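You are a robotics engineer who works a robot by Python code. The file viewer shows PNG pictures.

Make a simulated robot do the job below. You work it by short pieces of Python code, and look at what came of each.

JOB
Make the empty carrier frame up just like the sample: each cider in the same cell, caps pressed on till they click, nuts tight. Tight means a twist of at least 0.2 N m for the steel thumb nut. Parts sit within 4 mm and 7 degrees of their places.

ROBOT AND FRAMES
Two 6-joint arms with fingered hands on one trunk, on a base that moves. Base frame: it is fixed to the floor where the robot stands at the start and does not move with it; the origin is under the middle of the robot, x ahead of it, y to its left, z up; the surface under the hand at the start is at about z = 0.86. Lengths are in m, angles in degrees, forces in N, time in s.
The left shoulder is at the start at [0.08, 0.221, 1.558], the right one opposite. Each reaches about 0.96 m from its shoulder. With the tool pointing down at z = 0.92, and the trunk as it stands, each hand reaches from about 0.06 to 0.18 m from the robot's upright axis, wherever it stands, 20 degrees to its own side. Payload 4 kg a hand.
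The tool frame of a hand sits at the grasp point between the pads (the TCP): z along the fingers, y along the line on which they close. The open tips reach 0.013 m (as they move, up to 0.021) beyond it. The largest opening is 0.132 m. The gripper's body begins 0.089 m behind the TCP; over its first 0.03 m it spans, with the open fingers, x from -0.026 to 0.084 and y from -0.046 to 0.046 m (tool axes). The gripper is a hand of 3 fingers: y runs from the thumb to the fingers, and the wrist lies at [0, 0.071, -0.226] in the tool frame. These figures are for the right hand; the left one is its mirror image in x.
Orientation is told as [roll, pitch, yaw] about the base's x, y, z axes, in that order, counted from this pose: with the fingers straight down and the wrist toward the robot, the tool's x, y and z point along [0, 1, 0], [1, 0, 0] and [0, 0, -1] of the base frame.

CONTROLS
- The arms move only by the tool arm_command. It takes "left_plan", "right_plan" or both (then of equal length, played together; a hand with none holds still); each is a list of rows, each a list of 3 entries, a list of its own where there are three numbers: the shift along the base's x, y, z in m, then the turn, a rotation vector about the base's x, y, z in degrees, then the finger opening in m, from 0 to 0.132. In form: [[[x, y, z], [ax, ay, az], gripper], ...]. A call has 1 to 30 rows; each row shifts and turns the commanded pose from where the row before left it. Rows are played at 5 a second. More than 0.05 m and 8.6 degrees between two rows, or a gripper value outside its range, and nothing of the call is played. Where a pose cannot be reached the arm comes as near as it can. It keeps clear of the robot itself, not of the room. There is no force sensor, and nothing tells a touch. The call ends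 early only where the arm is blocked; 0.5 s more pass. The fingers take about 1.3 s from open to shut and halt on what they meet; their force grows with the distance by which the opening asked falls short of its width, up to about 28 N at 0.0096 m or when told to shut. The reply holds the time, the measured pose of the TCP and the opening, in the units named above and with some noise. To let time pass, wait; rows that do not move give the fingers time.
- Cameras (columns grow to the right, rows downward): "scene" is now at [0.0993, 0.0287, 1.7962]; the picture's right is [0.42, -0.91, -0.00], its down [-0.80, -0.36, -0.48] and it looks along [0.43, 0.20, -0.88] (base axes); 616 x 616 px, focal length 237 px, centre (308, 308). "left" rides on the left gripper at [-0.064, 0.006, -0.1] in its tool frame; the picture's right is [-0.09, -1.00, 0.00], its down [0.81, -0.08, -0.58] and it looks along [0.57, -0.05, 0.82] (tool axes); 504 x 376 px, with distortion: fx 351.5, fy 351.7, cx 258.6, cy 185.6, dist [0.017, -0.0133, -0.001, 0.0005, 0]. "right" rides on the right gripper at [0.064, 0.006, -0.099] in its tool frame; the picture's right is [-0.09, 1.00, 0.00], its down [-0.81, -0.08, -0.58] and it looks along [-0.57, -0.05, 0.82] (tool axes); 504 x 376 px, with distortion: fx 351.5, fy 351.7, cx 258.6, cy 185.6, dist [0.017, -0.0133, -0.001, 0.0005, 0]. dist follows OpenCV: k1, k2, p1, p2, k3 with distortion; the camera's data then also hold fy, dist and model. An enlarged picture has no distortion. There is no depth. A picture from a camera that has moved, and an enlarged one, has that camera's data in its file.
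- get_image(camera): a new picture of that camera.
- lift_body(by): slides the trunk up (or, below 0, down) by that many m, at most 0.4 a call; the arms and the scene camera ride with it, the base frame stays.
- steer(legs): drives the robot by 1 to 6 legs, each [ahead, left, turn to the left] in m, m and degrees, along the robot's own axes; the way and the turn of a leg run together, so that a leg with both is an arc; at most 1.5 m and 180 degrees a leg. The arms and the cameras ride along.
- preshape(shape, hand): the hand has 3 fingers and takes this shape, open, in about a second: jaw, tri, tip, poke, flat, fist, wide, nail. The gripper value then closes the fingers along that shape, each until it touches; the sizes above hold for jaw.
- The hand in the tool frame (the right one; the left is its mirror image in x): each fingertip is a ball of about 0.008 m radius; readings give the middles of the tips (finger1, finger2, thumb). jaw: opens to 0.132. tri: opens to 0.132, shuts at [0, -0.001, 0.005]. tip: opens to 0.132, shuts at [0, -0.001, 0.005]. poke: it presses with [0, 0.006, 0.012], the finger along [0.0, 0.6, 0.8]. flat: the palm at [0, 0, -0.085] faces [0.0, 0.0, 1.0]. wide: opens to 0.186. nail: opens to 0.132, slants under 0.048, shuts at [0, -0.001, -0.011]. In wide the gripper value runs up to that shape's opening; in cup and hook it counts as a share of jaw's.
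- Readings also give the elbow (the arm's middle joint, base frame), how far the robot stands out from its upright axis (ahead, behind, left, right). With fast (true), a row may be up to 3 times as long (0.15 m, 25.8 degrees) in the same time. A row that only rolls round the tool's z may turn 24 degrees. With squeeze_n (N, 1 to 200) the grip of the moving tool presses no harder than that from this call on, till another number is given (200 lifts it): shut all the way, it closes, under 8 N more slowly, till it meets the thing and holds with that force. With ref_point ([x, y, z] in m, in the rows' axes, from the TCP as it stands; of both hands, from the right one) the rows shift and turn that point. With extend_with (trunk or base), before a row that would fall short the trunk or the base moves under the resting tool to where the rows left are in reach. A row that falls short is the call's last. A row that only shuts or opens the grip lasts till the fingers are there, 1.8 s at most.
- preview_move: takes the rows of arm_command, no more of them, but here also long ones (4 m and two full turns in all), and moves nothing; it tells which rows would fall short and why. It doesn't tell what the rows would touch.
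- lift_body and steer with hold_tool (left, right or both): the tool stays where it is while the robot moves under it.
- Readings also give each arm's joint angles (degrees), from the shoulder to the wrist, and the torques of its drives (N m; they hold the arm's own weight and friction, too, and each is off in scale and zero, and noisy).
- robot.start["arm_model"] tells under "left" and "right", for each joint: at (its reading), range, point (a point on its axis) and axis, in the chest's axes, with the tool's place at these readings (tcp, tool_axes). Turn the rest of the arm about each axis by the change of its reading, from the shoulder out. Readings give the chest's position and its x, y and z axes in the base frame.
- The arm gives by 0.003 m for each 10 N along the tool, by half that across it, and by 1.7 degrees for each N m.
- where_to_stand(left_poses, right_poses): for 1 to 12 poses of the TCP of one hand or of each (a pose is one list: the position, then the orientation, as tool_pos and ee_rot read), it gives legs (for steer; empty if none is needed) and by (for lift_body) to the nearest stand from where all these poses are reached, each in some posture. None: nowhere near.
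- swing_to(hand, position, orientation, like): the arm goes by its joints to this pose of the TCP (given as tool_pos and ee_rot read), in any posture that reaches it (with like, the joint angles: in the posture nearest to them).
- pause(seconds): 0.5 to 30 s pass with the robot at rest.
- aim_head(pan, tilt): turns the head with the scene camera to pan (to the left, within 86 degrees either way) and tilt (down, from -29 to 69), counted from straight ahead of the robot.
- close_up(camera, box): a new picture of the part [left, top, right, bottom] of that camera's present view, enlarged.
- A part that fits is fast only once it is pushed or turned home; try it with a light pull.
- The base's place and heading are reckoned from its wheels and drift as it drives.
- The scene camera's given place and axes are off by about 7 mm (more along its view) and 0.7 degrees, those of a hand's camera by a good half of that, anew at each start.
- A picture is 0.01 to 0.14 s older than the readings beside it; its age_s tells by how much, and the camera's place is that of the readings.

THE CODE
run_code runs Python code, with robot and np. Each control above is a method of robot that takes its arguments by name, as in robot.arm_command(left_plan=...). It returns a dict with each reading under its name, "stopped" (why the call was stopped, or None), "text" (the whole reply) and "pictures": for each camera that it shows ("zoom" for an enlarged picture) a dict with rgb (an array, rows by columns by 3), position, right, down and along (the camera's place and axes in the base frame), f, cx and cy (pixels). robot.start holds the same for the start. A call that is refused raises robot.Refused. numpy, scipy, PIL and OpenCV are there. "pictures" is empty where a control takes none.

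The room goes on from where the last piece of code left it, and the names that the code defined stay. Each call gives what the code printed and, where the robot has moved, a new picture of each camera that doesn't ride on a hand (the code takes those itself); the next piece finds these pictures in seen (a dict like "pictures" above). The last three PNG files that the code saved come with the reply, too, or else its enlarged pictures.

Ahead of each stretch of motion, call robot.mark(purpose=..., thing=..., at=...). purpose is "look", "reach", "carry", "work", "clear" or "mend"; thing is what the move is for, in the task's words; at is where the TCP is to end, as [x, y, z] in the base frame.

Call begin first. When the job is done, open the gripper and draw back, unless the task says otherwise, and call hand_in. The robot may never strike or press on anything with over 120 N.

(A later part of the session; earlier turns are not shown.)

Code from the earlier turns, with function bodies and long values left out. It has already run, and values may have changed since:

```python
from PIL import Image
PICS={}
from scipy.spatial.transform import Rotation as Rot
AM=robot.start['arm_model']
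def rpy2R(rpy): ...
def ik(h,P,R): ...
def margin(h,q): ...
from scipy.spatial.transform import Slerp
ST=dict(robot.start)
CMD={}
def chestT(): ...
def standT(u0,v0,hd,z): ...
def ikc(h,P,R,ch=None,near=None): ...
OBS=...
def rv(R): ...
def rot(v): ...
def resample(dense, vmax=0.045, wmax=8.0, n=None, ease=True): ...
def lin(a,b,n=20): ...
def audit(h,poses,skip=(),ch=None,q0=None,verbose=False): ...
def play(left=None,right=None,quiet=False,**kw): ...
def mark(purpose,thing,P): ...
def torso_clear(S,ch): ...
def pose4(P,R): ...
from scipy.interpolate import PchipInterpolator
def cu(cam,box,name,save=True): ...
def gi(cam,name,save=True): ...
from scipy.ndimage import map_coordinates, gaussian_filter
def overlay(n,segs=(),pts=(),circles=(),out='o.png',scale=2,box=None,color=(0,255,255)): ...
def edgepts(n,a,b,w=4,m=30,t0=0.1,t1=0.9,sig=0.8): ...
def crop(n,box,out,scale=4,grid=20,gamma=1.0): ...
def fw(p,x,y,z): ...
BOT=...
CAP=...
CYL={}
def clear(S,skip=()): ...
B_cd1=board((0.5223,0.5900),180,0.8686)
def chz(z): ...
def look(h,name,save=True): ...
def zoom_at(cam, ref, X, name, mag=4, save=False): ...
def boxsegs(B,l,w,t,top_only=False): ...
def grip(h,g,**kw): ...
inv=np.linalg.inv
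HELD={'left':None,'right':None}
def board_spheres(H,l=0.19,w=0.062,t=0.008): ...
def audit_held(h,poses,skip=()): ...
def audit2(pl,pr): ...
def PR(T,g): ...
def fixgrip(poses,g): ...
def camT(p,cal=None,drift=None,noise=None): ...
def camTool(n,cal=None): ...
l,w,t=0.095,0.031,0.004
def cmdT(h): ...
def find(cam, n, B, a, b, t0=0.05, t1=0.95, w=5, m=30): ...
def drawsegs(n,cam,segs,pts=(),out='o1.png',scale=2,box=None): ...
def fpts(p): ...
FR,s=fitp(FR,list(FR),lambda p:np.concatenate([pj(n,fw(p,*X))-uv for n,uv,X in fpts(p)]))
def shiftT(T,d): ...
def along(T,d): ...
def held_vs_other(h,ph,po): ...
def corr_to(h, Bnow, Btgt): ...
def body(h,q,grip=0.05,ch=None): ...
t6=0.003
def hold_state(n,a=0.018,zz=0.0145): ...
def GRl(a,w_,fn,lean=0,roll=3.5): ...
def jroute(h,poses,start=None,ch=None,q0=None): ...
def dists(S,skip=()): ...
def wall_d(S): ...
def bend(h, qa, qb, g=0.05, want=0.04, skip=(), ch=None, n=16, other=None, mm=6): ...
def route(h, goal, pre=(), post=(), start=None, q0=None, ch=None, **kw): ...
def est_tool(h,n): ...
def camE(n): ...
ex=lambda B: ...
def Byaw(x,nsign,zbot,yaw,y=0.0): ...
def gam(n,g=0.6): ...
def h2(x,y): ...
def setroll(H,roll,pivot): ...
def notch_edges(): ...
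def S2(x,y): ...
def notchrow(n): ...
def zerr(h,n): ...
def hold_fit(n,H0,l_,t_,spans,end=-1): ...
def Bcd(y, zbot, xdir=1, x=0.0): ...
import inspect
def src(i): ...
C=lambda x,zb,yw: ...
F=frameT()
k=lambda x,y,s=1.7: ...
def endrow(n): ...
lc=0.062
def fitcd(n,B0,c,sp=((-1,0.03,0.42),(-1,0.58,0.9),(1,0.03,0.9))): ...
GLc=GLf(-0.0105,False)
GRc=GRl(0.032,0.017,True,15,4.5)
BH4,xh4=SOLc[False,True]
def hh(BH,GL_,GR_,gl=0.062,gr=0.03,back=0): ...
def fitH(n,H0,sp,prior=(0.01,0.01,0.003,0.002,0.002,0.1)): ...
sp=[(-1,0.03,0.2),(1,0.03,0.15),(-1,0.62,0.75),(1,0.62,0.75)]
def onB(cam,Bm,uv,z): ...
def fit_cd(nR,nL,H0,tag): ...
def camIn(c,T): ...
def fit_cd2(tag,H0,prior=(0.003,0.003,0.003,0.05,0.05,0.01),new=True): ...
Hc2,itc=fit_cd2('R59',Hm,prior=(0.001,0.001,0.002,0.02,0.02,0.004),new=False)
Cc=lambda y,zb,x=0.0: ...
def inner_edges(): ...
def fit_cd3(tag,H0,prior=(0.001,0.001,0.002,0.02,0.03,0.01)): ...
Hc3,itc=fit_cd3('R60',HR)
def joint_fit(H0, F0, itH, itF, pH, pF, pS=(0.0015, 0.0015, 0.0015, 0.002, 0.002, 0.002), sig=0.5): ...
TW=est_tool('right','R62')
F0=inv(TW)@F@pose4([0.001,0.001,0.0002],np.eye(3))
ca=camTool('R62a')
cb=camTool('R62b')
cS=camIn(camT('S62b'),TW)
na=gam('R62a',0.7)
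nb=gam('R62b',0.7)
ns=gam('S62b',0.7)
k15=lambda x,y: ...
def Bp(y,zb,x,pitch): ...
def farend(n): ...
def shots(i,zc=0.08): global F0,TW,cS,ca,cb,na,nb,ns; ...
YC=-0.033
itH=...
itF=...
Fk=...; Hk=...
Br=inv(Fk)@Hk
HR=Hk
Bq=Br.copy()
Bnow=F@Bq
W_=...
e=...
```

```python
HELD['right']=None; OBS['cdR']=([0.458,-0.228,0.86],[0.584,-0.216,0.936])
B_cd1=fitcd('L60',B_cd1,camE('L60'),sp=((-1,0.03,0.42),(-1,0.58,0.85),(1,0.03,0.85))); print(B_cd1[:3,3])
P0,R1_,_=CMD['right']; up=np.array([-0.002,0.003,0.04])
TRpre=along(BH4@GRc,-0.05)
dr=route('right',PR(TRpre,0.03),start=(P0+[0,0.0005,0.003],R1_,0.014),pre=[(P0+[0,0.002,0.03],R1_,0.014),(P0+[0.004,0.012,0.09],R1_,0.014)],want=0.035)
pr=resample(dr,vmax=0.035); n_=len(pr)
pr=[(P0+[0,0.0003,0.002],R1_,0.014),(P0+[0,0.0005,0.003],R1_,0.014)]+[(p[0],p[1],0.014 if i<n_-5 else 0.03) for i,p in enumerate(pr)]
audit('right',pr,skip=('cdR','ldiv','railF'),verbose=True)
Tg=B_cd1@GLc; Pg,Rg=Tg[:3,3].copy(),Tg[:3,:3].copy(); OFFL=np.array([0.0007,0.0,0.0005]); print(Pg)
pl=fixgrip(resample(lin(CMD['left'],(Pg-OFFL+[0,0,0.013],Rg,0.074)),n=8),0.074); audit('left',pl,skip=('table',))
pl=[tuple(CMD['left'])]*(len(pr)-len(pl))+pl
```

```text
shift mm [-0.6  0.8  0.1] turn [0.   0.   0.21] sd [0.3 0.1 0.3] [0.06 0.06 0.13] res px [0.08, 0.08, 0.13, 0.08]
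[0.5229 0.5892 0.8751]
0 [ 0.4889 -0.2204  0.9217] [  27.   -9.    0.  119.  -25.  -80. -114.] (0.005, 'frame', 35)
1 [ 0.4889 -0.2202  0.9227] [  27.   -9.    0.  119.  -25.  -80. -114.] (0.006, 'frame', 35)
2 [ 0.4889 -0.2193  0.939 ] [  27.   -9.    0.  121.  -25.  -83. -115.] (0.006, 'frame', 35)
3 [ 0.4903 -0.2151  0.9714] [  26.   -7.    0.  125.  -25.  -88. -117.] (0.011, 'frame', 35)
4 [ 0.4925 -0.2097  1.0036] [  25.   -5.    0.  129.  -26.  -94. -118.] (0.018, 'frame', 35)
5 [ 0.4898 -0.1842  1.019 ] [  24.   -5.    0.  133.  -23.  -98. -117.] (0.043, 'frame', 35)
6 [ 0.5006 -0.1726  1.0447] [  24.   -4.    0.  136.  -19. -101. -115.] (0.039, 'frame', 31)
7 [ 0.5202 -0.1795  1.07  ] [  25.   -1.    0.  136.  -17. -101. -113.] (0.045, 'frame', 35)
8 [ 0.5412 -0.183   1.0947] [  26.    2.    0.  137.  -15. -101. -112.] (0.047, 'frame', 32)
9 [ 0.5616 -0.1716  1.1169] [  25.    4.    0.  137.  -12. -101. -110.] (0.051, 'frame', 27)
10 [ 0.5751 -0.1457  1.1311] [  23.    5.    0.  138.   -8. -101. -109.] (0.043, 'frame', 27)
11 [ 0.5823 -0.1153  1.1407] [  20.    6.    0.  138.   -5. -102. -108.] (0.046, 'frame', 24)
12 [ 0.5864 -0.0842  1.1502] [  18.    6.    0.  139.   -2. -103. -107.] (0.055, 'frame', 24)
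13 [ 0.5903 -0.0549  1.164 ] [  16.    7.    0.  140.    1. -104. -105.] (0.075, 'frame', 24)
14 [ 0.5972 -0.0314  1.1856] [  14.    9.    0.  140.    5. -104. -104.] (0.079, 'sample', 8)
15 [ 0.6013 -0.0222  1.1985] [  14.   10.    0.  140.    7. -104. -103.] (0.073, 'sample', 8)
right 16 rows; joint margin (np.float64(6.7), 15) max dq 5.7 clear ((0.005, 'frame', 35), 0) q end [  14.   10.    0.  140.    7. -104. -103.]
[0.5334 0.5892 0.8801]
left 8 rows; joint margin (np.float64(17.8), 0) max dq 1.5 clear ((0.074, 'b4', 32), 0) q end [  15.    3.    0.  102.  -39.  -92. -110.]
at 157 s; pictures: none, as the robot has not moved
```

```python
from scipy.interpolate import CubicSpline
def spline(poses,n=80):
    # smooth path through the poses
    Ps=np.array([p[0] for p in poses]); s=np.r_[0,np.cumsum([max(np.linalg.norm(b[0]-a[0]),np.linalg.norm(rv(b[1]@a[1].T))*0.003,1e-5) for a,b in zip(poses[:-1],poses[1:])])]
    f=PchipInterpolator(s,Ps); sl=Slerp(s,Rot.from_matrix(np.array([p[1] for p in poses]))); gs=[p[2] for p in poses]
    return [(f(x),sl(min(x,s[-1])).as_matrix(),float(np.interp(x,s,gs))) for x in np.linspace(0,s[-1],n+1)]
def blendR(Ra,Rb,s): return rot(rv(Rb@Ra.T)*s)@Ra
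Rp=TRpre[:3,:3]
dr=spline([(P0+[0,0.0005,0.003],R1_,0.014),(P0+[0,0.002,0.03],R1_,0.014),(P0+[0.008,0.012,0.09],R1_,0.014),(np.array([0.545,-0.185,1.085]),blendR(R1_,Rp,0.3),0.014),(np.array([0.59,-0.125,1.15]),blendR(R1_,Rp,0.65),0.014),PR(TRpre,0.03)])
pr=resample(dr,vmax=0.035); n_=len(pr)
pr=[(P0+[0,0.0003,0.002],R1_,0.014),(P0+[0,0.0005,0.003],R1_,0.014)]+[(p[0],p[1],0.014 if i<n_-5 else 0.03) for i,p in enumerate(pr)]
audit('right',pr,skip=('cdR','ldiv','railF')); print([clear(body('right',ikc('right',p[0],p[1]),p[2]),skip=('cdR','ldiv','railF'))[0] for p in pr])
cl=[clear(body('right',ikc('right',p[0],p[1]),p[2]))[0] for p in pr[4:]]
if min(cl)>0.012 and min(margin('right',ikc('right',p[0],p[1])) for p in pr)>4:
    pl=pl[-8:]; pl=[tuple(CMD['left'])]*(len(pr)-len(pl))+pl
    mark('reach','cross divider',Pg)
    r=play(left=pl,right=pr); look('left','L66',False); look('right','R66',False)
    gi('scene','S66',False); zoom_at('scene','S66',fw(FR,0.0,0.0,0.06),'S66f',mag=5.5); Image.fromarray(PICS[gam('S66f',0.7)]['rgb']).resize((924,924)).save('o2.png')
    H0=inv(est_tool('left','L66'))@B_cd1; Hn=fitH('L66',H0,((-1,0.03,0.42),(-1,0.56,0.8),(1,0.03,0.8))); print(Hn)
    drawsegs('L66',camTool('L66'),boxsegs(Hn,0.124,0.062,0.006,True),out='o1.png',scale=1.5)
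```

```text
right 15 rows; joint margin (np.float64(6.7), 14) max dq 5.8 clear ((0.005, 'frame', 35), 0) q end [  14.   10.    0.  140.    7. -104. -103.]
[0.005, 0.006, 0.006, 0.01, 0.017, 0.023, 0.027, 0.041, 0.049, 0.047, 0.056, 0.066, 0.073, 0.072, 0.073]
left P [0.5339 0.591  0.8951] rpy [ -0.1  -0.3 -89.9] err mm [1.1 1.8 2.5] rot [-0.3  0.1 -0.1] grip 0.0732 q [15.6, 2.2, 0.0, 103.2, -38.1, -92.2, -111.4] tq [0.22, 7.17, 0.4, 6.73, -0.57, 0.09, 0.09]
right P [ 0.6021 -0.0217  1.2001] rpy [-50.4 -21.2 120.7] err mm [0.7 0.6 1.6] rot [ 0.1  0.  -0.2] grip 0.0298 q [13.7, 10.1, 0.0, 141.5, 6.7, -105.3, -102.7] tq [-2.36, 6.43, -0.22, 5.82, -0.06, 0.7, 0.15]
L66 tcp [0.5324 0.5907 0.8942] err mm [-0.3  1.5  1.6] rot [-0.17 -0.05 -0.06]
R66 tcp [ 0.6019 -0.0204  1.1996] err mm [0.6 1.9 1.1] rot [ 0.1   0.13 -0.26]
shift mm [-0.2 -0.5  1.1] turn [ 0.    0.02 -0.04] sd [0.3 0.1 0.2] [0.11 0.11 0.1 ] res px [0.1, 0.07, 0.08, 0.03]
[[-1.      0.0007 -0.0008 -0.01  ]
 [ 0.0007  1.      0.0041  0.0011]
 [ 0.0008  0.0041 -1.      0.0184]
 [ 0.      0.      0.      1.    ]]
at 160 s; pictures: scene, o2.png, o1.png
```

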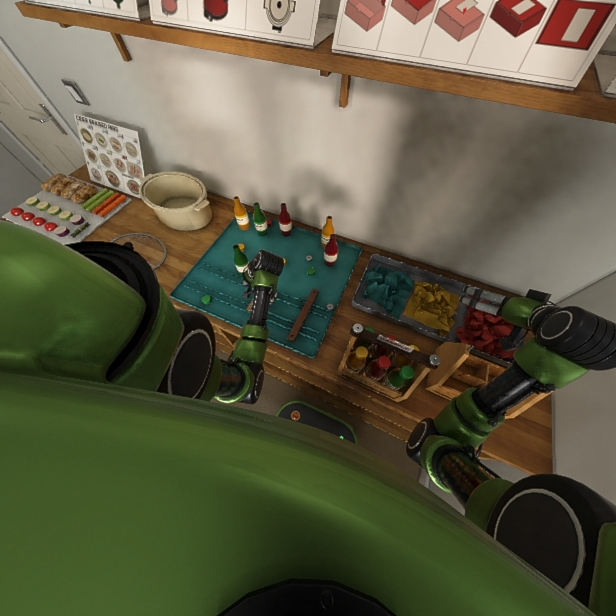

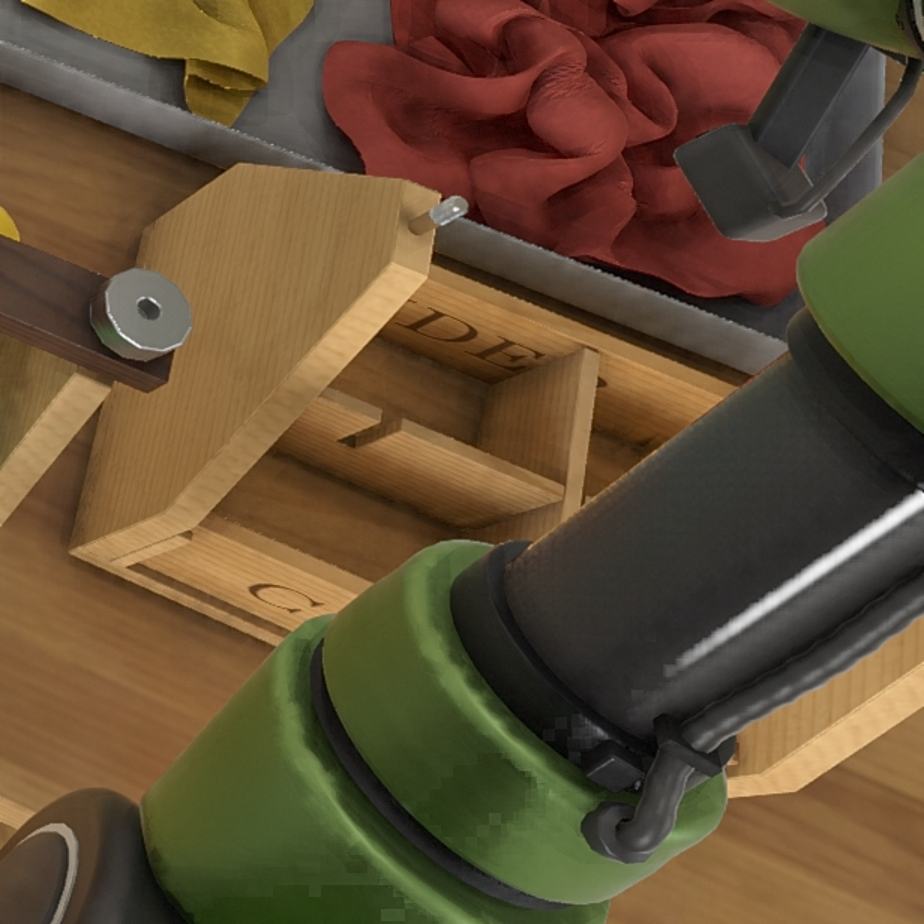

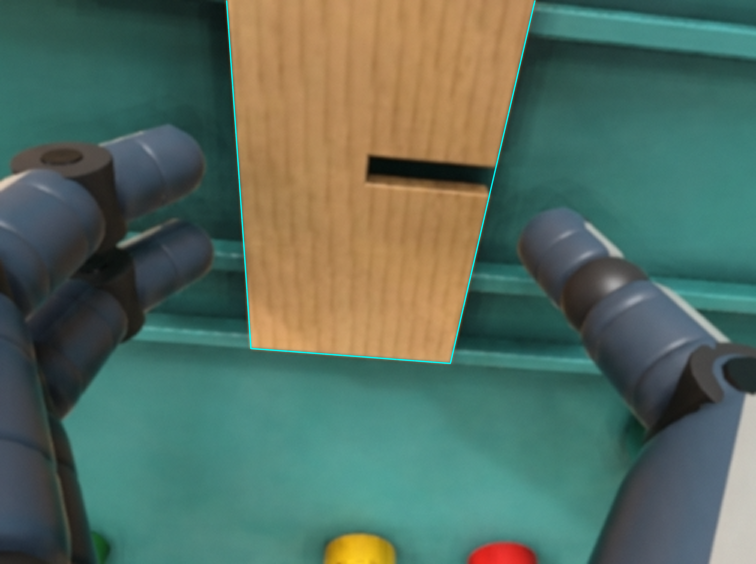

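```python
Tg=cmdT('left')@Hn@GLc; Pg=Tg[:3,3].copy(); P0=CMD['left'][0].copy(); print(Pg-P0)
Rg=rot([0.2,0,0.0])@Rg
r=play(left=[(P0+(Pg-P0)*s,Rg,0.074) for s in(0.25,0.7,1.0)])
grip('left',0.0,squeeze_n=14); r=play(left=[tuple(CMD['left'])],quiet=True); print(ST['left_grip_width'])
H67=hold_fit('L67',inv(GLc),lc,t6,sp)
drawsegs('L67',camTool('L67'),boxsegs(H67,0.124,0.062,0.006,True),out='o1.png',scale=1.5)
HL=H67; GL=inv(HL); HELD['left']=board_spheres(HL,0.124,0.062,0.006)
TL=BH4@GL; P0,R0_,_=CMD['left']
dl=route('left',PR(TL,0.0),pre=[(P0+[0,0,0.04],R0_,0.0)],want=0.04)
pl=[(P0+[0,0,0.005],R0_,0.0)]+resample(dl,vmax=0.04,wmax=7)
audit('left',pl); audit_held('left',pl); audit2(pl,[tuple(CMD['right'])]); held_vs_other('left',pl,[tuple(CMD['right'])])
print(np.round([p[0] for p in pl[::2]],3).tolist())
```

```text
[ 0.0005 -0.0011 -0.0134]
left P [0.5332 0.5891 0.88  ] rpy [ -0.3   0.3 -89.8] err mm [-0.1  1.   0.8] rot [ 0.1  0.3 -0. ] grip 0.0732 q [15.1, 2.0, 0.0, 101.0, -38.7, -90.7, -109.8] tq [0.11, 7.47, 0.16, 6.65, -0.64, 0.13, 0.08]
clock 162.6 grip 0.0571 [[-0.012, 0.0379, 0.0054], [0.0116, 0.0368, 0.0049], [-0.0001, -0.0373, 0.0034]]
0.0571
L67 tcp [0.5332 0.5882 0.8786] err mm [-0.  -0.  -0.5] rot [ 0.11  0.14 -0.08]
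shift mm [0.4 0.7 0.5] turn [-0.05  0.71 -0.06] sd [0.3 0.1 0.1] [0.49 0.22 0.07] res px [0.08, 0.09, 0.08, 0.09, 0.03]
[-0.0109  0.0007  0.0045] grip 0.0571 [[-0.012, 0.0379, 0.0054], [0.0116, 0.0368, 0.0049], [-0.0001, -0.0373, 0.0034]]
left 20 rows; joint margin (np.float64(19.9), 2) max dq 3.7 clear ((0.006, 'table', 25), 0) q end [-30.  22.   0. 110.   0. -90. -53.]
left held clear ((0.011, 'table', 51), 0) [0.011, 0.047, 0.053, 0.065, 0.065, 0.079, 0.084, 0.116, 0.123, 0.122]
hand to hand [0.322 0.322 0.322 0.322 0.322 0.322 0.322 0.322 0.322 0.31  0.29  0.27  0.249 0.214 0.178 0.143 0.107 0.072 0.039 0.024]
held to other hand [0.614 0.609 0.598 0.573 0.543 0.512 0.48  0.447 0.414 0.379 0.344 0.308 0.271 0.233 0.195 0.156 0.116 0.077 0.04  0.025]
[[0.533, 0.588, 0.884], [0.548, 0.576, 0.923], [0.601, 0.52, 0.942], [0.645, 0.458, 0.965], [0.677, 0.391, 0.993], [0.698, 0.322, 1.023], [0.709, 0.251, 1.057], [0.708, 0.18, 1.093], [0.696, 0.111, 1.13], [0.675, 0.045, 1.169]]
at 163 s; pictures: scene, o1.png
```

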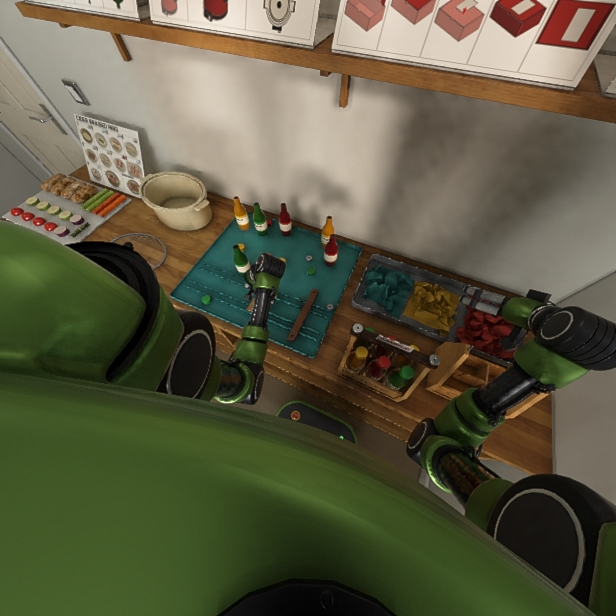

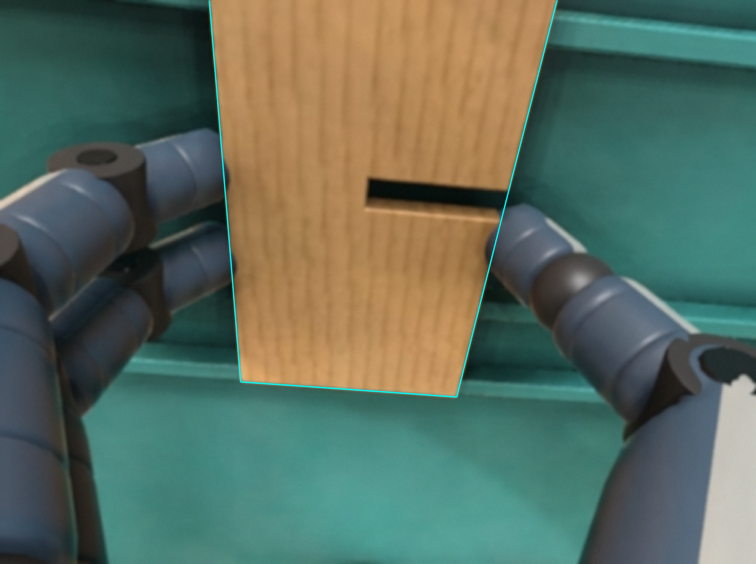

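```python
mark('carry','cross divider',TL[:3,3])
r=play(left=pl); H68=hold_fit('L68',H67,lc,t6,sp); look('right','R68',False)
B=est_tool('left','L68')@H68
drawsegs('R68',camE('R68'),boxsegs(B,0.124,0.062,0.006),out='o1.png',scale=2)
print(inv(est_tool('right','R68'))@B@GRc)
```

```text
left P [0.6674 0.0295 1.1799] rpy [  58.5  -51.8 -127.6] err mm [-0.8 -0.1  0.7] rot [0.3 0.1 0.1] grip 0.0568 q [-30.3, 21.7, 0.0, 111.0, -0.1, -91.5, -53.2] tq [0.08, 12.09, -0.21, 6.04, 0.19, 0.41, 0.23]
L68 tcp [0.6688 0.0297 1.1802] err mm [0.6 0.1 1. ] rot [0.25 0.21 0.14]
shift mm [-1.4 -0.3 -1. ] turn [-0.22 -0.4   0.03] sd [0.3 0.1 0.1] [0.48 0.22 0.06] res px [0.2, 0.22, 0.02, 0.07, 0.08]
[-0.0095  0.0004  0.0054] grip 0.0568 [[-0.012, 0.0379, 0.0054], [0.0116, 0.0368, 0.0049], [-0.0001, -0.0373, 0.0034]]
R68 tcp [ 0.6019 -0.0213  1.199 ] err mm [0.6 0.9 0.5] rot [ 0.21  0.22 -0.18]
[[ 1.     -0.0054  0.001  -0.0015]
 [ 0.0054  1.      0.0065 -0.0007]
 [-0.001  -0.0065  1.      0.0499]
 [ 0.      0.      0.      1.    ]]
at 168 s; pictures: scene, o1.png
```

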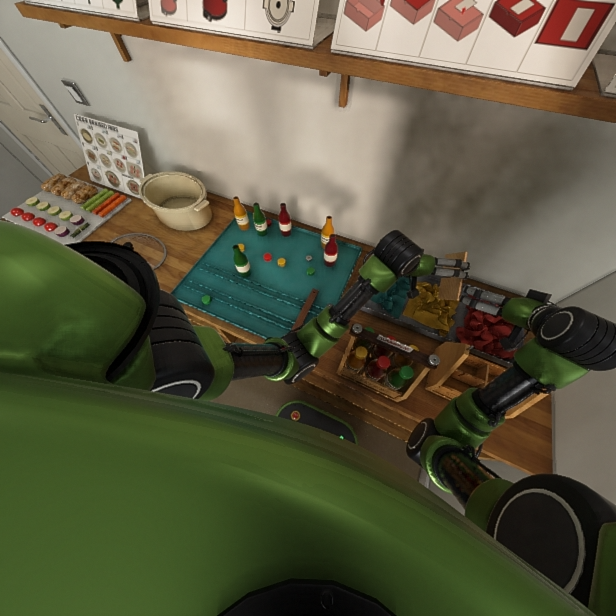

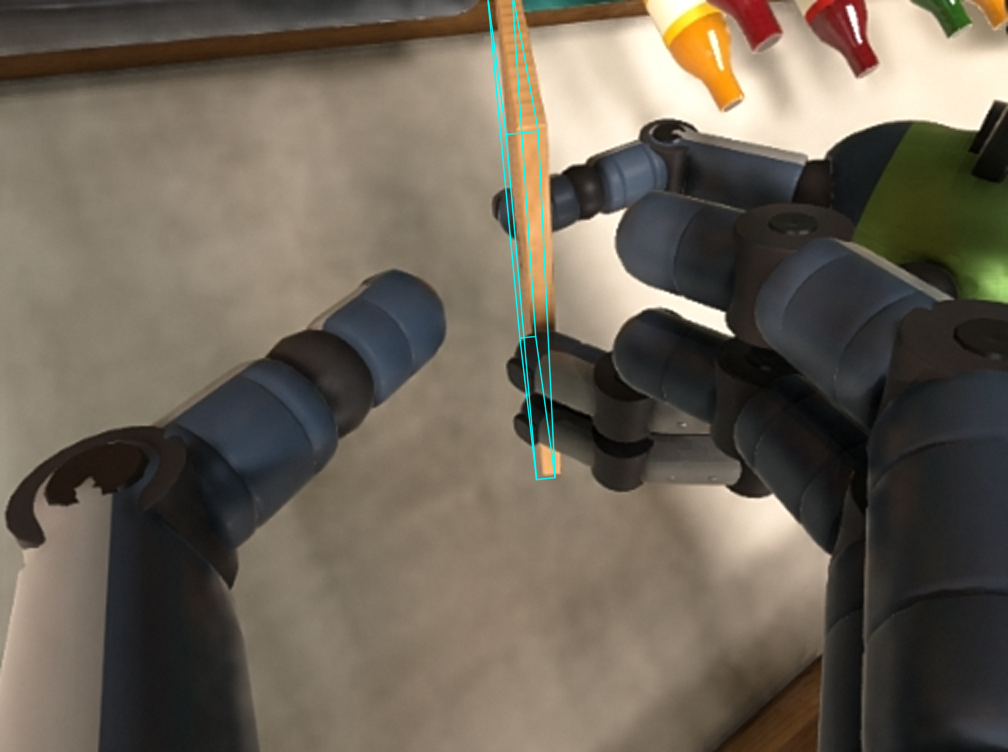

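```python
Hr=inv(est_tool('right','R68'))@B; Hr=shiftT(Hr,[0.0010,0.0008,0.0003]); G=Hr@GRc; print(G[:3,3])
Tg=cmdT('right')@G; Tg[:3,:3]=rot(rv(Tg[:3,:3]@CMD['right'][1].T)*0.5)@CMD['right'][1]
pr=fixgrip(resample(lin(CMD['right'],PR(Tg,0.03)),vmax=0.014),0.03); audit('right',pr)
mark('reach','cross divider',Tg[:3,3]); r=play(right=pr); look('right','R69',False); look('left','L69',False)
B=est_tool('left','L69')@H68; Gm=inv(est_tool('right','R69'))@B@GRc; print(Gm[:3,3])
if np.abs(Gm[:3,3]).max()<0.003:
    grip('right',0.0,squeeze_n=200); r=play(right=[tuple(CMD['right'])],quiet=True)
    if 0.001<ST['right_grip_width']<0.007:
        mark('clear','cross divider',CMD['left'][0]); grip('left',0.074); HELD['left']=None
        look('right','R70',False); look('left','L70',False)
        Hc2,itc=fit_cd2('R70',Hc2,prior=(0.002,0.002,0.002,0.02,0.03,0.006)); print(Hc2)
        drawsegs('R70',camTool('R70'),boxsegs(Hc2,0.124,0.062,0.006),out='o1.png',scale=2)
        drawsegs('L70',camE('L70'),boxsegs(est_tool('right','R70')@Hc2,0.124,0.062,0.006),out='o2.png',scale=1.5)
```

```text
[-0.0005  0.0001  0.0502]
right 5 rows; joint margin (np.float64(7.1), 0) max dq 1.9 clear ((0.07, 'sampleH', 12), 4) q end [   7.    9.    0.  135.    2.  -97. -100.]
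right P [0.6301 0.0079 1.1696] rpy [-50.3 -21.3 120.7] err mm [1.2 0.3 0.6] rot [-0.1  0.  -0.2] grip 0.0298 q [7.3, 8.3, 0.0, 136.0, 1.9, -97.8, -99.8] tq [-3.29, 6.91, -0.21, 6.5, -0.28, 0.66, 0.19]
R69 tcp [0.6307 0.0091 1.1686] err mm [ 1.9  1.4 -0.5] rot [-0.04  0.02 -0.24]
L69 tcp [0.6683 0.0299 1.1804] err mm [0.1 0.3 1.3] rot [0.26 0.21 0.13]
[-0.     -0.0001 -0.0018]
clock 171.8 grip 0.0036 [[0.012, 0.009, 0.005], [-0.0122, 0.0094, 0.0056], [0.0005, -0.0077, 0.0032]]
clock 173.3 grip 0.0729 [[-0.012, 0.046, 0.0049], [0.012, 0.0446, 0.0047], [-0.0007, -0.0463, 0.0038]]
R70 tcp [0.6309 0.0091 1.1687] err mm [ 2.   1.4 -0.3] rot [-0.04  0.02 -0.25]
L70 tcp [0.6683 0.0299 1.1804] err mm [0.1 0.3 1.3] rot [0.26 0.21 0.14]
shift mm [1.6 2.5 0.3] turn [-1.06 -0.29  0.16] sd [0.8 1.7 0.1] [0.14 0.06 0.36] res px [0.86, 0.04, 0.43, 2.42, 1.83]
[[ 0.9608 -0.2772  0.0014 -0.0259]
 [ 0.0226  0.0831  0.9963 -0.0012]
 [-0.2763 -0.9572  0.0861  0.0227]
 [ 0.      0.      0.      1.    ]]
at 173 s; pictures: scene, o1.png, o2.png
```

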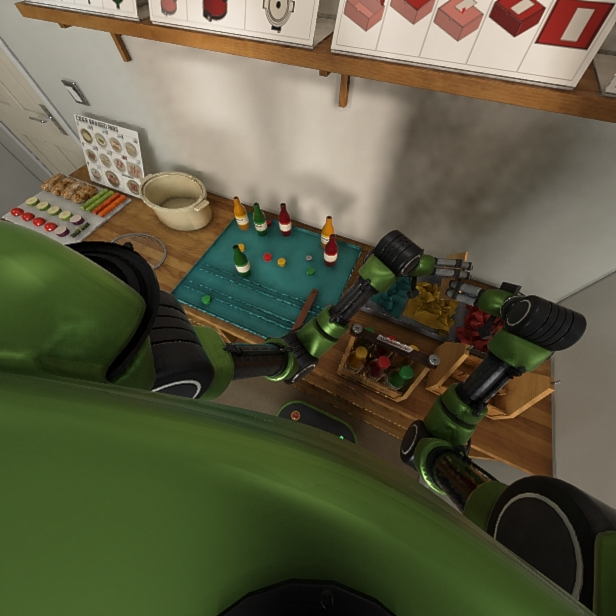

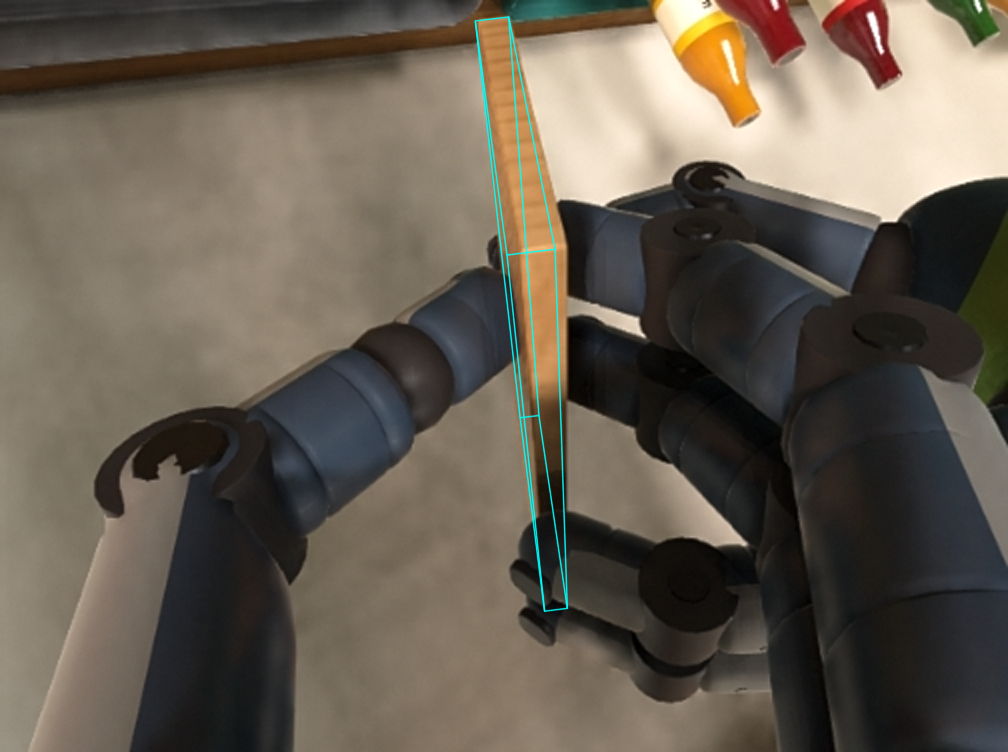

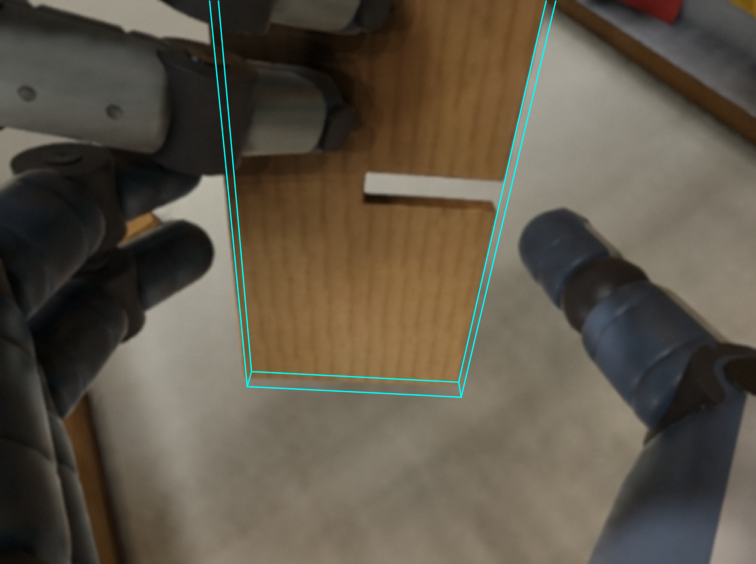

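```python
Hs_=shiftT(Hc3,[0,0.002,0]); Hs_=setroll(Hs_,0,(0,0,0)) if False else Hs_
Hs_=shiftT(Hc2,[0,0.0,0]); pv=(Hs_@[lc,-w,0,1])[:3]; Rr=rot(Hs_[:3,0]*1.5); Hs_=pose4(pv+Rr@(Hs_[:3,3]-pv),Rr@Hs_[:3,:3])
Hc5,itc=fit_cd2('R70',Hs_,prior=(0.001,0.001,0.002,0.03,0.03,0.006),new=False); print(Hc5)
drawsegs('R70',camTool('R70'),boxsegs(Hc5,0.124,0.062,0.006),out='o1.png',scale=2)
print(BOT,CAP); print({k_:np.round(v,3).tolist() for k_,v in CYL.items()})
for h in('left','right'): print(h,np.round(AM[h]['point'],3).tolist(),AM[h]['range'])
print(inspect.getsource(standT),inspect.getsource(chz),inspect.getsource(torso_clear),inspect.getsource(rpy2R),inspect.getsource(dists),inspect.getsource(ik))
```

```text
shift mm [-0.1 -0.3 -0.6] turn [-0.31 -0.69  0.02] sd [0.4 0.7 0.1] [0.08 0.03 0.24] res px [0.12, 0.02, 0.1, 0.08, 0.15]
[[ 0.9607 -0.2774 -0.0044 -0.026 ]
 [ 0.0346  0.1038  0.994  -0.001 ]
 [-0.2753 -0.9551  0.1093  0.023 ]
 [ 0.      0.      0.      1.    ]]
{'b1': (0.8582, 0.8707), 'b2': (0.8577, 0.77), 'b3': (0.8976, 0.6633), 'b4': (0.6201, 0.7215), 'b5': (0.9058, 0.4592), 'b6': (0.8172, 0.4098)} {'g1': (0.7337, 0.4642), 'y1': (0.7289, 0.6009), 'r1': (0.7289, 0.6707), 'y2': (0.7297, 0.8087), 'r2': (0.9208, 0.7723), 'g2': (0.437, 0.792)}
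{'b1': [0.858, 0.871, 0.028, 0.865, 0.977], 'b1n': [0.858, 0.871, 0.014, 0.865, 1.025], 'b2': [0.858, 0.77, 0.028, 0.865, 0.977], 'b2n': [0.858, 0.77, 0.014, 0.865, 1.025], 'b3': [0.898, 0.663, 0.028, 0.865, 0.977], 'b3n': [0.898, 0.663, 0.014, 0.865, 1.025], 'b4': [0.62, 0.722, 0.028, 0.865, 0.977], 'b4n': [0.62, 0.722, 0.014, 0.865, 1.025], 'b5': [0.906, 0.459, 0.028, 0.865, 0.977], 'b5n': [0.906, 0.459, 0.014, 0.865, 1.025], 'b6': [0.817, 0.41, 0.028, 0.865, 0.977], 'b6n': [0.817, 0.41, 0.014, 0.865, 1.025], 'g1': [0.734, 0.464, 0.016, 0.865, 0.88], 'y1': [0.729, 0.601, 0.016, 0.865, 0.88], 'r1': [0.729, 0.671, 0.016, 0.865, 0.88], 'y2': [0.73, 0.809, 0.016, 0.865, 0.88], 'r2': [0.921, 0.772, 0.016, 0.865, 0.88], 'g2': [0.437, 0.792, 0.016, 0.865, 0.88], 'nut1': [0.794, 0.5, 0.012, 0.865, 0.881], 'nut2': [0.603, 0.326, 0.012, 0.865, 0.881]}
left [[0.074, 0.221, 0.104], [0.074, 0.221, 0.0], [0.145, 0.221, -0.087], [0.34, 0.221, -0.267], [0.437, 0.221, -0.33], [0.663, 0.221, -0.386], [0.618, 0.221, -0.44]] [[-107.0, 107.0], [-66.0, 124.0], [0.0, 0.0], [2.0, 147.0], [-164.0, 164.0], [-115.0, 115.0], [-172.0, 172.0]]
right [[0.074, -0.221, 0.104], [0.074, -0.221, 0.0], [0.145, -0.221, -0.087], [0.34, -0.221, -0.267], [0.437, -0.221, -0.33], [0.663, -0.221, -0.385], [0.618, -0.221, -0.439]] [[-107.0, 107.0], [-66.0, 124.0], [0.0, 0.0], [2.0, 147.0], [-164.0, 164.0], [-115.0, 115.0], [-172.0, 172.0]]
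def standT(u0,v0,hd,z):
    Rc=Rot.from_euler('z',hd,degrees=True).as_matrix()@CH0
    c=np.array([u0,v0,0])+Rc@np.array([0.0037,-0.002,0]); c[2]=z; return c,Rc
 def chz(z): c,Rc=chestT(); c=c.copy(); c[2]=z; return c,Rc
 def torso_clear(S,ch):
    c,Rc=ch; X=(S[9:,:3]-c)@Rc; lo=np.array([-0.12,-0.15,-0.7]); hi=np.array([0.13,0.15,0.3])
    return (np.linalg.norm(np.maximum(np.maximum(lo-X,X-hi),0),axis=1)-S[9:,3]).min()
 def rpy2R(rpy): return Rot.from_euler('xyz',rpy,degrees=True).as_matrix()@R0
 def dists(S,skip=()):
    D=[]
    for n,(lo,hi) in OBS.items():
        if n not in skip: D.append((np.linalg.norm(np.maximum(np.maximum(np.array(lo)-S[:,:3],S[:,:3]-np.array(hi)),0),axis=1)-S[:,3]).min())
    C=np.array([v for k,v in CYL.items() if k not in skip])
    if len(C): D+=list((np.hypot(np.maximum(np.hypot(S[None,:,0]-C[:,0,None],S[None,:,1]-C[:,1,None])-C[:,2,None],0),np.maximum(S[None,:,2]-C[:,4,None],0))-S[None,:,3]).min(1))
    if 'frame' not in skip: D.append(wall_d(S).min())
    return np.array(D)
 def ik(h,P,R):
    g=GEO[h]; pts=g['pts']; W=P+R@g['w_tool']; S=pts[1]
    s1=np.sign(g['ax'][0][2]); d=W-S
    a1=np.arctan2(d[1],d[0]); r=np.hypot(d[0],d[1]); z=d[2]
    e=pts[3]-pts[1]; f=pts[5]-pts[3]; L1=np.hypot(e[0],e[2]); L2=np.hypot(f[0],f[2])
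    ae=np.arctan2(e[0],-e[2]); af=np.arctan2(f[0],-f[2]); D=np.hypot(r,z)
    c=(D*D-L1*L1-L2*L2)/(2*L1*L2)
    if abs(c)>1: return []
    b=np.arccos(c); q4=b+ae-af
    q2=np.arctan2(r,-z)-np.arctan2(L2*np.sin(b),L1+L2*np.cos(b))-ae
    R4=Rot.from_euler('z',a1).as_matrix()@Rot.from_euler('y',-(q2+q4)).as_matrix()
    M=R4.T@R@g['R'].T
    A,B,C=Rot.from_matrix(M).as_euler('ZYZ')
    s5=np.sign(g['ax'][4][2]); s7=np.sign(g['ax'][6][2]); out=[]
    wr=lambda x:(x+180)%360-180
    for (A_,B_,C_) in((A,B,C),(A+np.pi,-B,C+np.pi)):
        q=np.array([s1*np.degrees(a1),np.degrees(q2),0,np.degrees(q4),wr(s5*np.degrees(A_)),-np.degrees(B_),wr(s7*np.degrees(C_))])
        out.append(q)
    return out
at 173 s; pictures: o1.png
```

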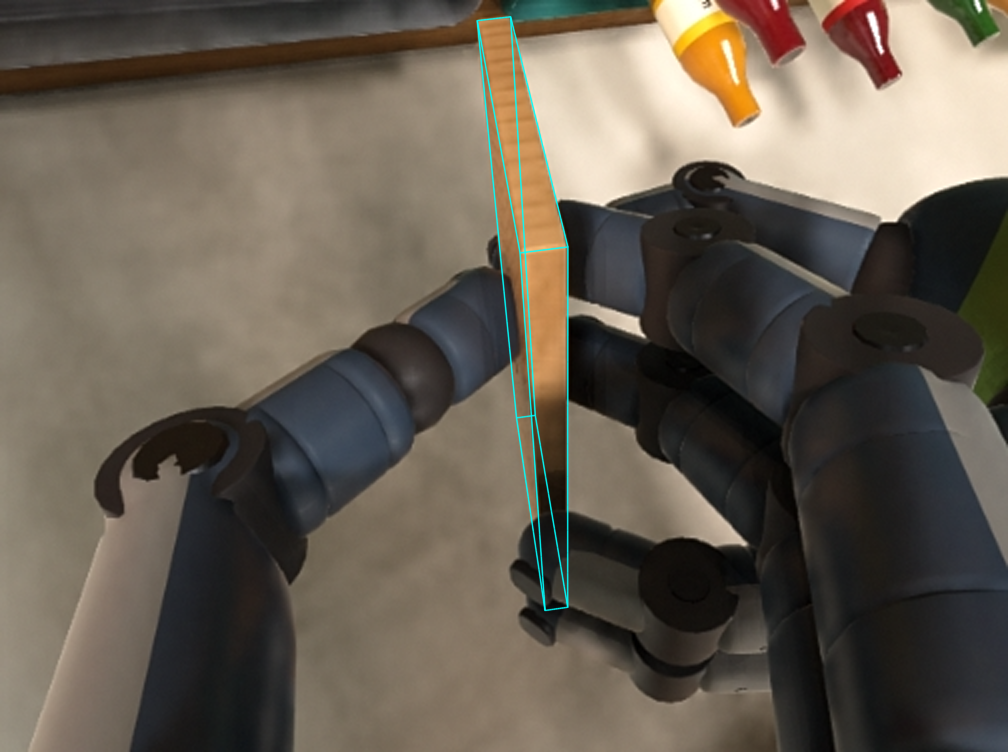

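```python
def Rd(yaw,lean=0,ldir=0):
    # fingers down at this yaw; lean: the tip swings toward the direction ldir (the wrist away from it)
    a=np.radians(ldir); return rot(np.array([np.sin(a),-np.cos(a),0])*lean)@rpy2R([0,0,yaw])
def feas(h,P,R,ch,g=0.04,skip=(),mm=5,cl=0.004):
    q=ikc(h,P,R,ch)
    if q is None or margin(h,q)<mm or abs(q[4])>150: return None
    S=body(h,q,g,ch)
    if clear(S,tuple(skip)+('table',))[0]<cl or torso_clear(S,ch)<-0.004: return None
    return q
def rng(ys):
    if not ys: return '-'
    out=[[ys[0],ys[0]]]
    for y in ys[1:]:
        if y-out[-1][1]<=10: out[-1][1]=y
        else: out.append([y,y])
    return ' '.join(f'{a}-{b}' for a,b in out)
YS=list(range(0,360,10))
for v0,z in((0.55,1.44),(0.55,1.34),(0.62,1.40)):
    ch=standT(0.078,v0,0,z); print('--- stand',v0,z)
    for n,(u,v) in BOT.items():
        print(n,*[h[0]+': '+rng([y for y in YS if feas(h,[u,v,1.018],Rd(y),ch,skip=(n,n+'n')) is not None and feas(h,[u,v,1.05],Rd(y),ch,skip=(n,n+'n')) is not None]) for h in('left','right')],sep='   ')
    for n,(u,v) in CAP.items():
        print(n,*[h[0]+': '+rng([y for y in YS if feas(h,[u,v,0.879],Rd(y),ch,skip=(n,)+(('b2','b2n','b1','b1n') if n=='r2' else ())) is not None]) for h in('left','right')],sep='   ')
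```

```text
--- stand 0.55 1.44
b1   l: 120-170 200-260   r: -
b2   l: 100-160 200-260   r: -
b3   l: 140-160 190-200   r: -
b4   l: 110-150 190-240   r: 140-200 240-310
b5   l: -   r: 180-180 200-200
b6   l: 120-140 170-180   r: 80-170 200-290
g1   l: 80-140 170-220   r: 70-180 210-210 280-310
y1   l: 50-150 180-280   r: 120-190 220-290
r1   l: 30-160 180-310   r: 150-200 220-270
y2   l: 40-170 200-330   r: -
r2   l: -   r: -
g2   l: 100-100 170-170 200-270   r: 300-350
--- stand 0.55 1.34
b1   l: 100-170 210-270   r: -
b2   l: 90-160 200-270   r: -
b3   l: 130-160 190-230   r: -
b4   l: 150-150 200-200   r: 150-200 240-290
b5   l: -   r: 150-170 210-220
b6   l: 100-130 170-200   r: 100-170 210-270
g1   l: 80-140 170-260   r: 100-180 210-210 280-290
y1   l: 70-150 180-260   r: 80-190 220-330
r1   l: 80-150 190-260   r: 120-200 230-300
y2   l: 90-170 200-280   r: 210-210 230-230
r2   l: -   r: -
g2   l: 120-130 160-170 200-250   r: 290-330
--- stand 0.62 1.4
b1   l: 100-170 200-270   r: -
b2   l: 90-160 190-260   r: -
b3   l: 140-150 180-190   r: -
b4   l: 110-140 190-220   r: 150-200 230-280
b5   l: -   r: 140-170 200-220
b6   l: -   r: 90-160 200-270
g1   l: 90-130 160-200   r: 80-170 200-210 270-300
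y1   l: 40-140 170-270   r: 70-180 210-330
r1   l: 40-150 180-290 310-310   r: 100-190 220-310
y2   l: 70-160 190-290   r: 180-200 230-260
r2   l: -   r: -
g2   l: 90-160 180-210   r: 330-330
at 173 s; pictures: none, as the robot has not moved
```

```python
CELL={'FL':(-0.033,0.066),'FM':(-0.033,0),'FR':(-0.033,-0.066),'BL':(0.033,0.066),'BM':(0.033,0),'BR':(0.033,-0.066)}
for u0,v0,hd,z in((0.073,0.193,0,1.44),(0.073,0.193,0,1.58),(0.06,0.0,0,1.58),(0.06,-0.08,0,1.58),(0.0,-0.05,0,1.52),(0.0,0.1,-25,1.58)):
    ch=standT(u0,v0,hd,z); print('--- stand',u0,v0,hd,z)
    for n,(x,y) in CELL.items():
        P=fw(FR,x,y,0.16)
        print(n,*[h[0]+': '+rng([yw for yw in YS if feas(h,P,Rd(yw),ch,g=0.032,cl=0.001) is not None and feas(h,P+[0,0,0.08],Rd(yw),ch,g=0.026,cl=0.001) is not None]) for h in('left','right')],sep='   ')
```

```text
--- stand 0.073 0.193 0 1.44
FL   l: 150-200   r: 190-190
FM   l: 30-100 140-210   r: 120-130 180-190
FR   l: -   r: 170-180
BL   l: 30-30 180-220   r: 190-210
BM   l: 70-110 140-180   r: 120-140 180-200
BR   l: -   r: 120-130 170-180
--- stand 0.073 0.193 0 1.58
FL   l: 160-190   r: 150-150 180-200
FM   l: 80-100 130-160   r: 80-140 170-230
FR   l: -   r: 160-210
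BL   l: 180-180   r: 180-230
BM   l: -   r: 80-140 180-240
BR   l: -   r: 120-130 170-180
--- stand 0.06 0.0 0 1.58
FL   l: -   r: 180-180
FM   l: 40-90 220-220   r: 110-170 200-260
FR   l: 30-60 180-210   r: 160-160 190-210
BL   l: 180-230   r: 170-180 210-240
BM   l: 40-120 150-230   r: 110-170 200-260
BR   l: 120-120 150-180   r: 120-160
--- stand 0.06 -0.08 0 1.58
FL   l: -   r: -
FM   l: 60-60   r: 210-270
FR   l: 40-60   r: 160-170 200-200
BL   l: 230-230   r: 220-240
BM   l: 50-110 200-230   r: 170-180 210-270
BR   l: 120-120 150-180   r: 120-170
--- stand 0.0 -0.05 0 1.52
FL   l: -   r: -
FM   l: 60-120 160-220   r: 130-170 210-260
FR   l: 50-60 160-210   r: 160-160 200-200
BL   l: 180-230   r: 170-180 220-240
BM   l: 60-130 160-230   r: 120-170 210-260
BR   l: 120-120 160-180   r: 120-160
--- stand 0.0 0.1 -25 1.58
FL   l: 180-200   r: 200-200
FM   l: 30-110 140-220   r: 90-160 190-260
FR   l: 20-50 160-200   r: 180-200
BL   l: 180-230   r: 200-240
BM   l: 30-110 150-230   r: 80-160 190-270
BR   l: 140-180   r: 120-150 180-180
at 173 s; pictures: none, as the robot has not moved
```

```python
ch=chestT(); print(ch[0])
for n,(u,v) in BOT.items():
    print(n,rng([y for y in YS if feas('left',[u,v,1.01],Rd(y),ch,skip=(n,n+'n')) is not None and feas('left',[u,v,1.05],Rd(y),ch,skip=(n,n+'n')) is not None]))
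for n,(u,v) in CAP.items():
    print(n,rng([y for y in YS if feas('left',[u,v,0.879],Rd(y),ch,skip=(n,)) is not None and feas('left',[u,v,0.93],Rd(y),ch,skip=(n,)) is not None]))
for nm,P in(('g2',[0.437,0.792,0.879]),('g2hi',[0.5,0.76,1.04]),('b4',[0.62,0.7215,1.03]),('BL',fw(FR,0.033,0.066,0.15)),('BLhi',fw(FR,0.033,0.06,0.235)),('BM',fw(FR,0.033,0,0.15)),('BMhi',fw(FR,0.033,0,0.235)),('r1',[0.729,0.671,0.879]),('b6',[0.817,0.41,1.03])):
    for y in(160,180,195):
        q=ikc('left',P,Rd(y)); 
        if q is None: print(nm,y,None); continue
        S=body('left',q,0.03); print(nm,y,np.round(q),round(margin('left',q)),clear(S[:24],skip=('table',)),clear(S[24:],skip=('table',)),round(torso_clear(S,ch),3))
print([n for n in PICS if any(s in n for s in('cap','g2','b4','b6'))])
```

```text
[0.0753 0.1938 1.4399]
b1 -
b2 -
b3 -
b4 140-190 230-290
b5 170-170 200-200
b6 80-160 200-280
g1 90-170 200-290
y1 90-180 210-310
r1 120-190 220-290
y2 190-200 230-240
r2 -
g2 140-220 250-320
g2 160 [ 61.  12.   0.  88.  40. -92. 103.] 23 (0.073, 'g2', 21) (-0.001, 'g2', 1) 0.119
g2 180 [ 60.   8.   0.  93.  35. -80. 120.] 35 (0.073, 'g2', 21) (-0.001, 'g2', 1) 0.098
g2 195 [ 59.   6.   0.  96.  28. -72. 135.] 37 (0.073, 'g2', 21) (-0.001, 'g2', 1) 0.085
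g2hi 160 [  53.   20.    0.  105.   40. -106.  125.] 9 (0.129, 'b4n', 21) (0.07, 'b4n', 5) 0.153
g2hi 180 [ 51.  17.   0. 109.  30. -97. 141.] 18 (0.129, 'b4n', 21) (0.072, 'b4n', 5) 0.136
g2hi 195 [ 49.  15.   0. 112.  21. -92. 153.] 19 (0.129, 'b4n', 21) (0.077, 'b4n', 5) 0.125
b4 160 [ 39.  27.   0.  92.  34. -94. 131.] 21 (0.079, 'b4n', 21) (0.002, 'b4n', 0) 0.173
b4 180 [ 38.  24.   0.  96.  23. -87. 148.] 24 (0.079, 'b4n', 21) (0.002, 'b4n', 1) 0.157
b4 195 [ 36.  23.   0.  98.  13. -83. 162.] 10 (0.079, 'b4n', 21) (0.002, 'b4n', 1) 0.148
BL 160 [ -56.   41.    0.   64.  -24.  -73. -143.] 29 (0.005, 'frame', 21) (-0.007, 'frame', 10) 0.046
BL 180 [ -58.   45.    0.   57.  -34.  -80. -123.] 35 (0.005, 'frame', 21) (0.006, 'frame', 16) 0.048
BL 195 [ -59.   49.    0.   50.  -38.  -87. -108.] 28 (0.005, 'frame', 21) (0.012, 'frame', 16) 0.053
BLhi 160 [ -57.   46.    0.   70.  -23.  -82. -147.] 25 (0.079, 'frame', 21) (0.009, 'frame', 4) 0.056
BLhi 180 [ -58.   49.    0.   64.  -33.  -89. -128.] 26 (0.079, 'frame', 21) (0.016, 'frame', 1) 0.056
BLhi 195 [ -59.   53.    0.   57.  -39.  -95. -115.] 20 (0.079, 'frame', 21) (0.022, 'frame', 1) 0.059
BM 160 [ -60.   54.    0.   39.  -28.  -64. -135.] 37 (0.037, 'frame', 22) (0.059, 'frame', 10) 0.059
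BM 180 [ -61.   64.    0.   21.  -38.  -67. -109.] 19 (0.02, 'frame', 22) (0.063, 'ldiv', 0) 0.064
BM 195 None
BMhi 160 [ -60.   56.    0.   50.  -25.  -75. -141.] 31 (0.088, 'frame', 22) (0.065, 'frame', 4) 0.061
BMhi 180 [ -61.   61.    0.   40.  -35.  -81. -120.] 34 (0.087, 'frame', 22) (0.075, 'frame', 3) 0.062
BMhi 195 [ -61.   69.    0.   24.  -39.  -84. -102.] 22 (0.088, 'frame', 22) (0.066, 'frame', 3) 0.066
r1 160 [ 29.  34.   0.  54.  33. -63. 123.] 49 (0.033, 'b4n', 18) (-0.0, 'r1', 0) 0.194
r1 180 [ 27.  31.   0.  59.  21. -55. 147.] 25 (0.039, 'b4n', 18) (-0.0, 'r1', 1) 0.175
r1 195 [ 25.  30.   0.  61.   8. -52. 167.] 5 (0.039, 'b4', 22) (-0.0, 'r1', 1) 0.167
b6 160 [  2.  39.   0.  71.  15. -72. 158.] 14 (0.08, 'b6n', 21) (0.002, 'b6n', 0) 0.174
b6 180 [  -0.   38.    0.   72.   -0.  -70. -180.] -8 (0.08, 'b6n', 21) (0.002, 'b6n', 0) 0.167
b6 195 [  -2.   39.    0.   71.  -12.  -72. -163.] 9 (0.08, 'b6n', 21) (0.002, 'b6n', 0) 0.167
[]
at 173 s; pictures: none, as the robot has not moved
```

```python
gi('scene','S70',False)
zoom_at('scene','S70',[0.45,0.79,0.875],'S70g2',mag=12); zoom_at('scene','S70',[0.62,0.72,0.96],'S70b4',mag=10); zoom_at('scene','S70',[0.43,0.1,1.0],'S70s',mag=6)
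def cylsegs(c,r,z0,z1,n=40):
    a=np.linspace(0,2*np.pi,n); return [np.c_[c[0]+r*np.cos(a),c[1]+r*np.sin(a),np.full(n,z)] for z in(z0,z1)]
overlay('S70g2',segs=cylsegs(CAP['g2'],0.0155,0.865,0.879)+[[[u,0.75,0.873],[u,0.85,0.873]] for u in(0.458,0.487)],out='o1.png',scale=1.5)
overlay('S70b4',segs=cylsegs(BOT['b4'],0.012,1.025,1.025)+cylsegs(BOT['b4'],0.0275,0.865,0.865),out='o2.png',scale=1.5)
Image.fromarray(PICS[gam('S70s',0.7)]['rgb']).resize((924,924)).save('o3.png')
```

```text
at 173 s; pictures: o1.png, o2.png, o3.png
```

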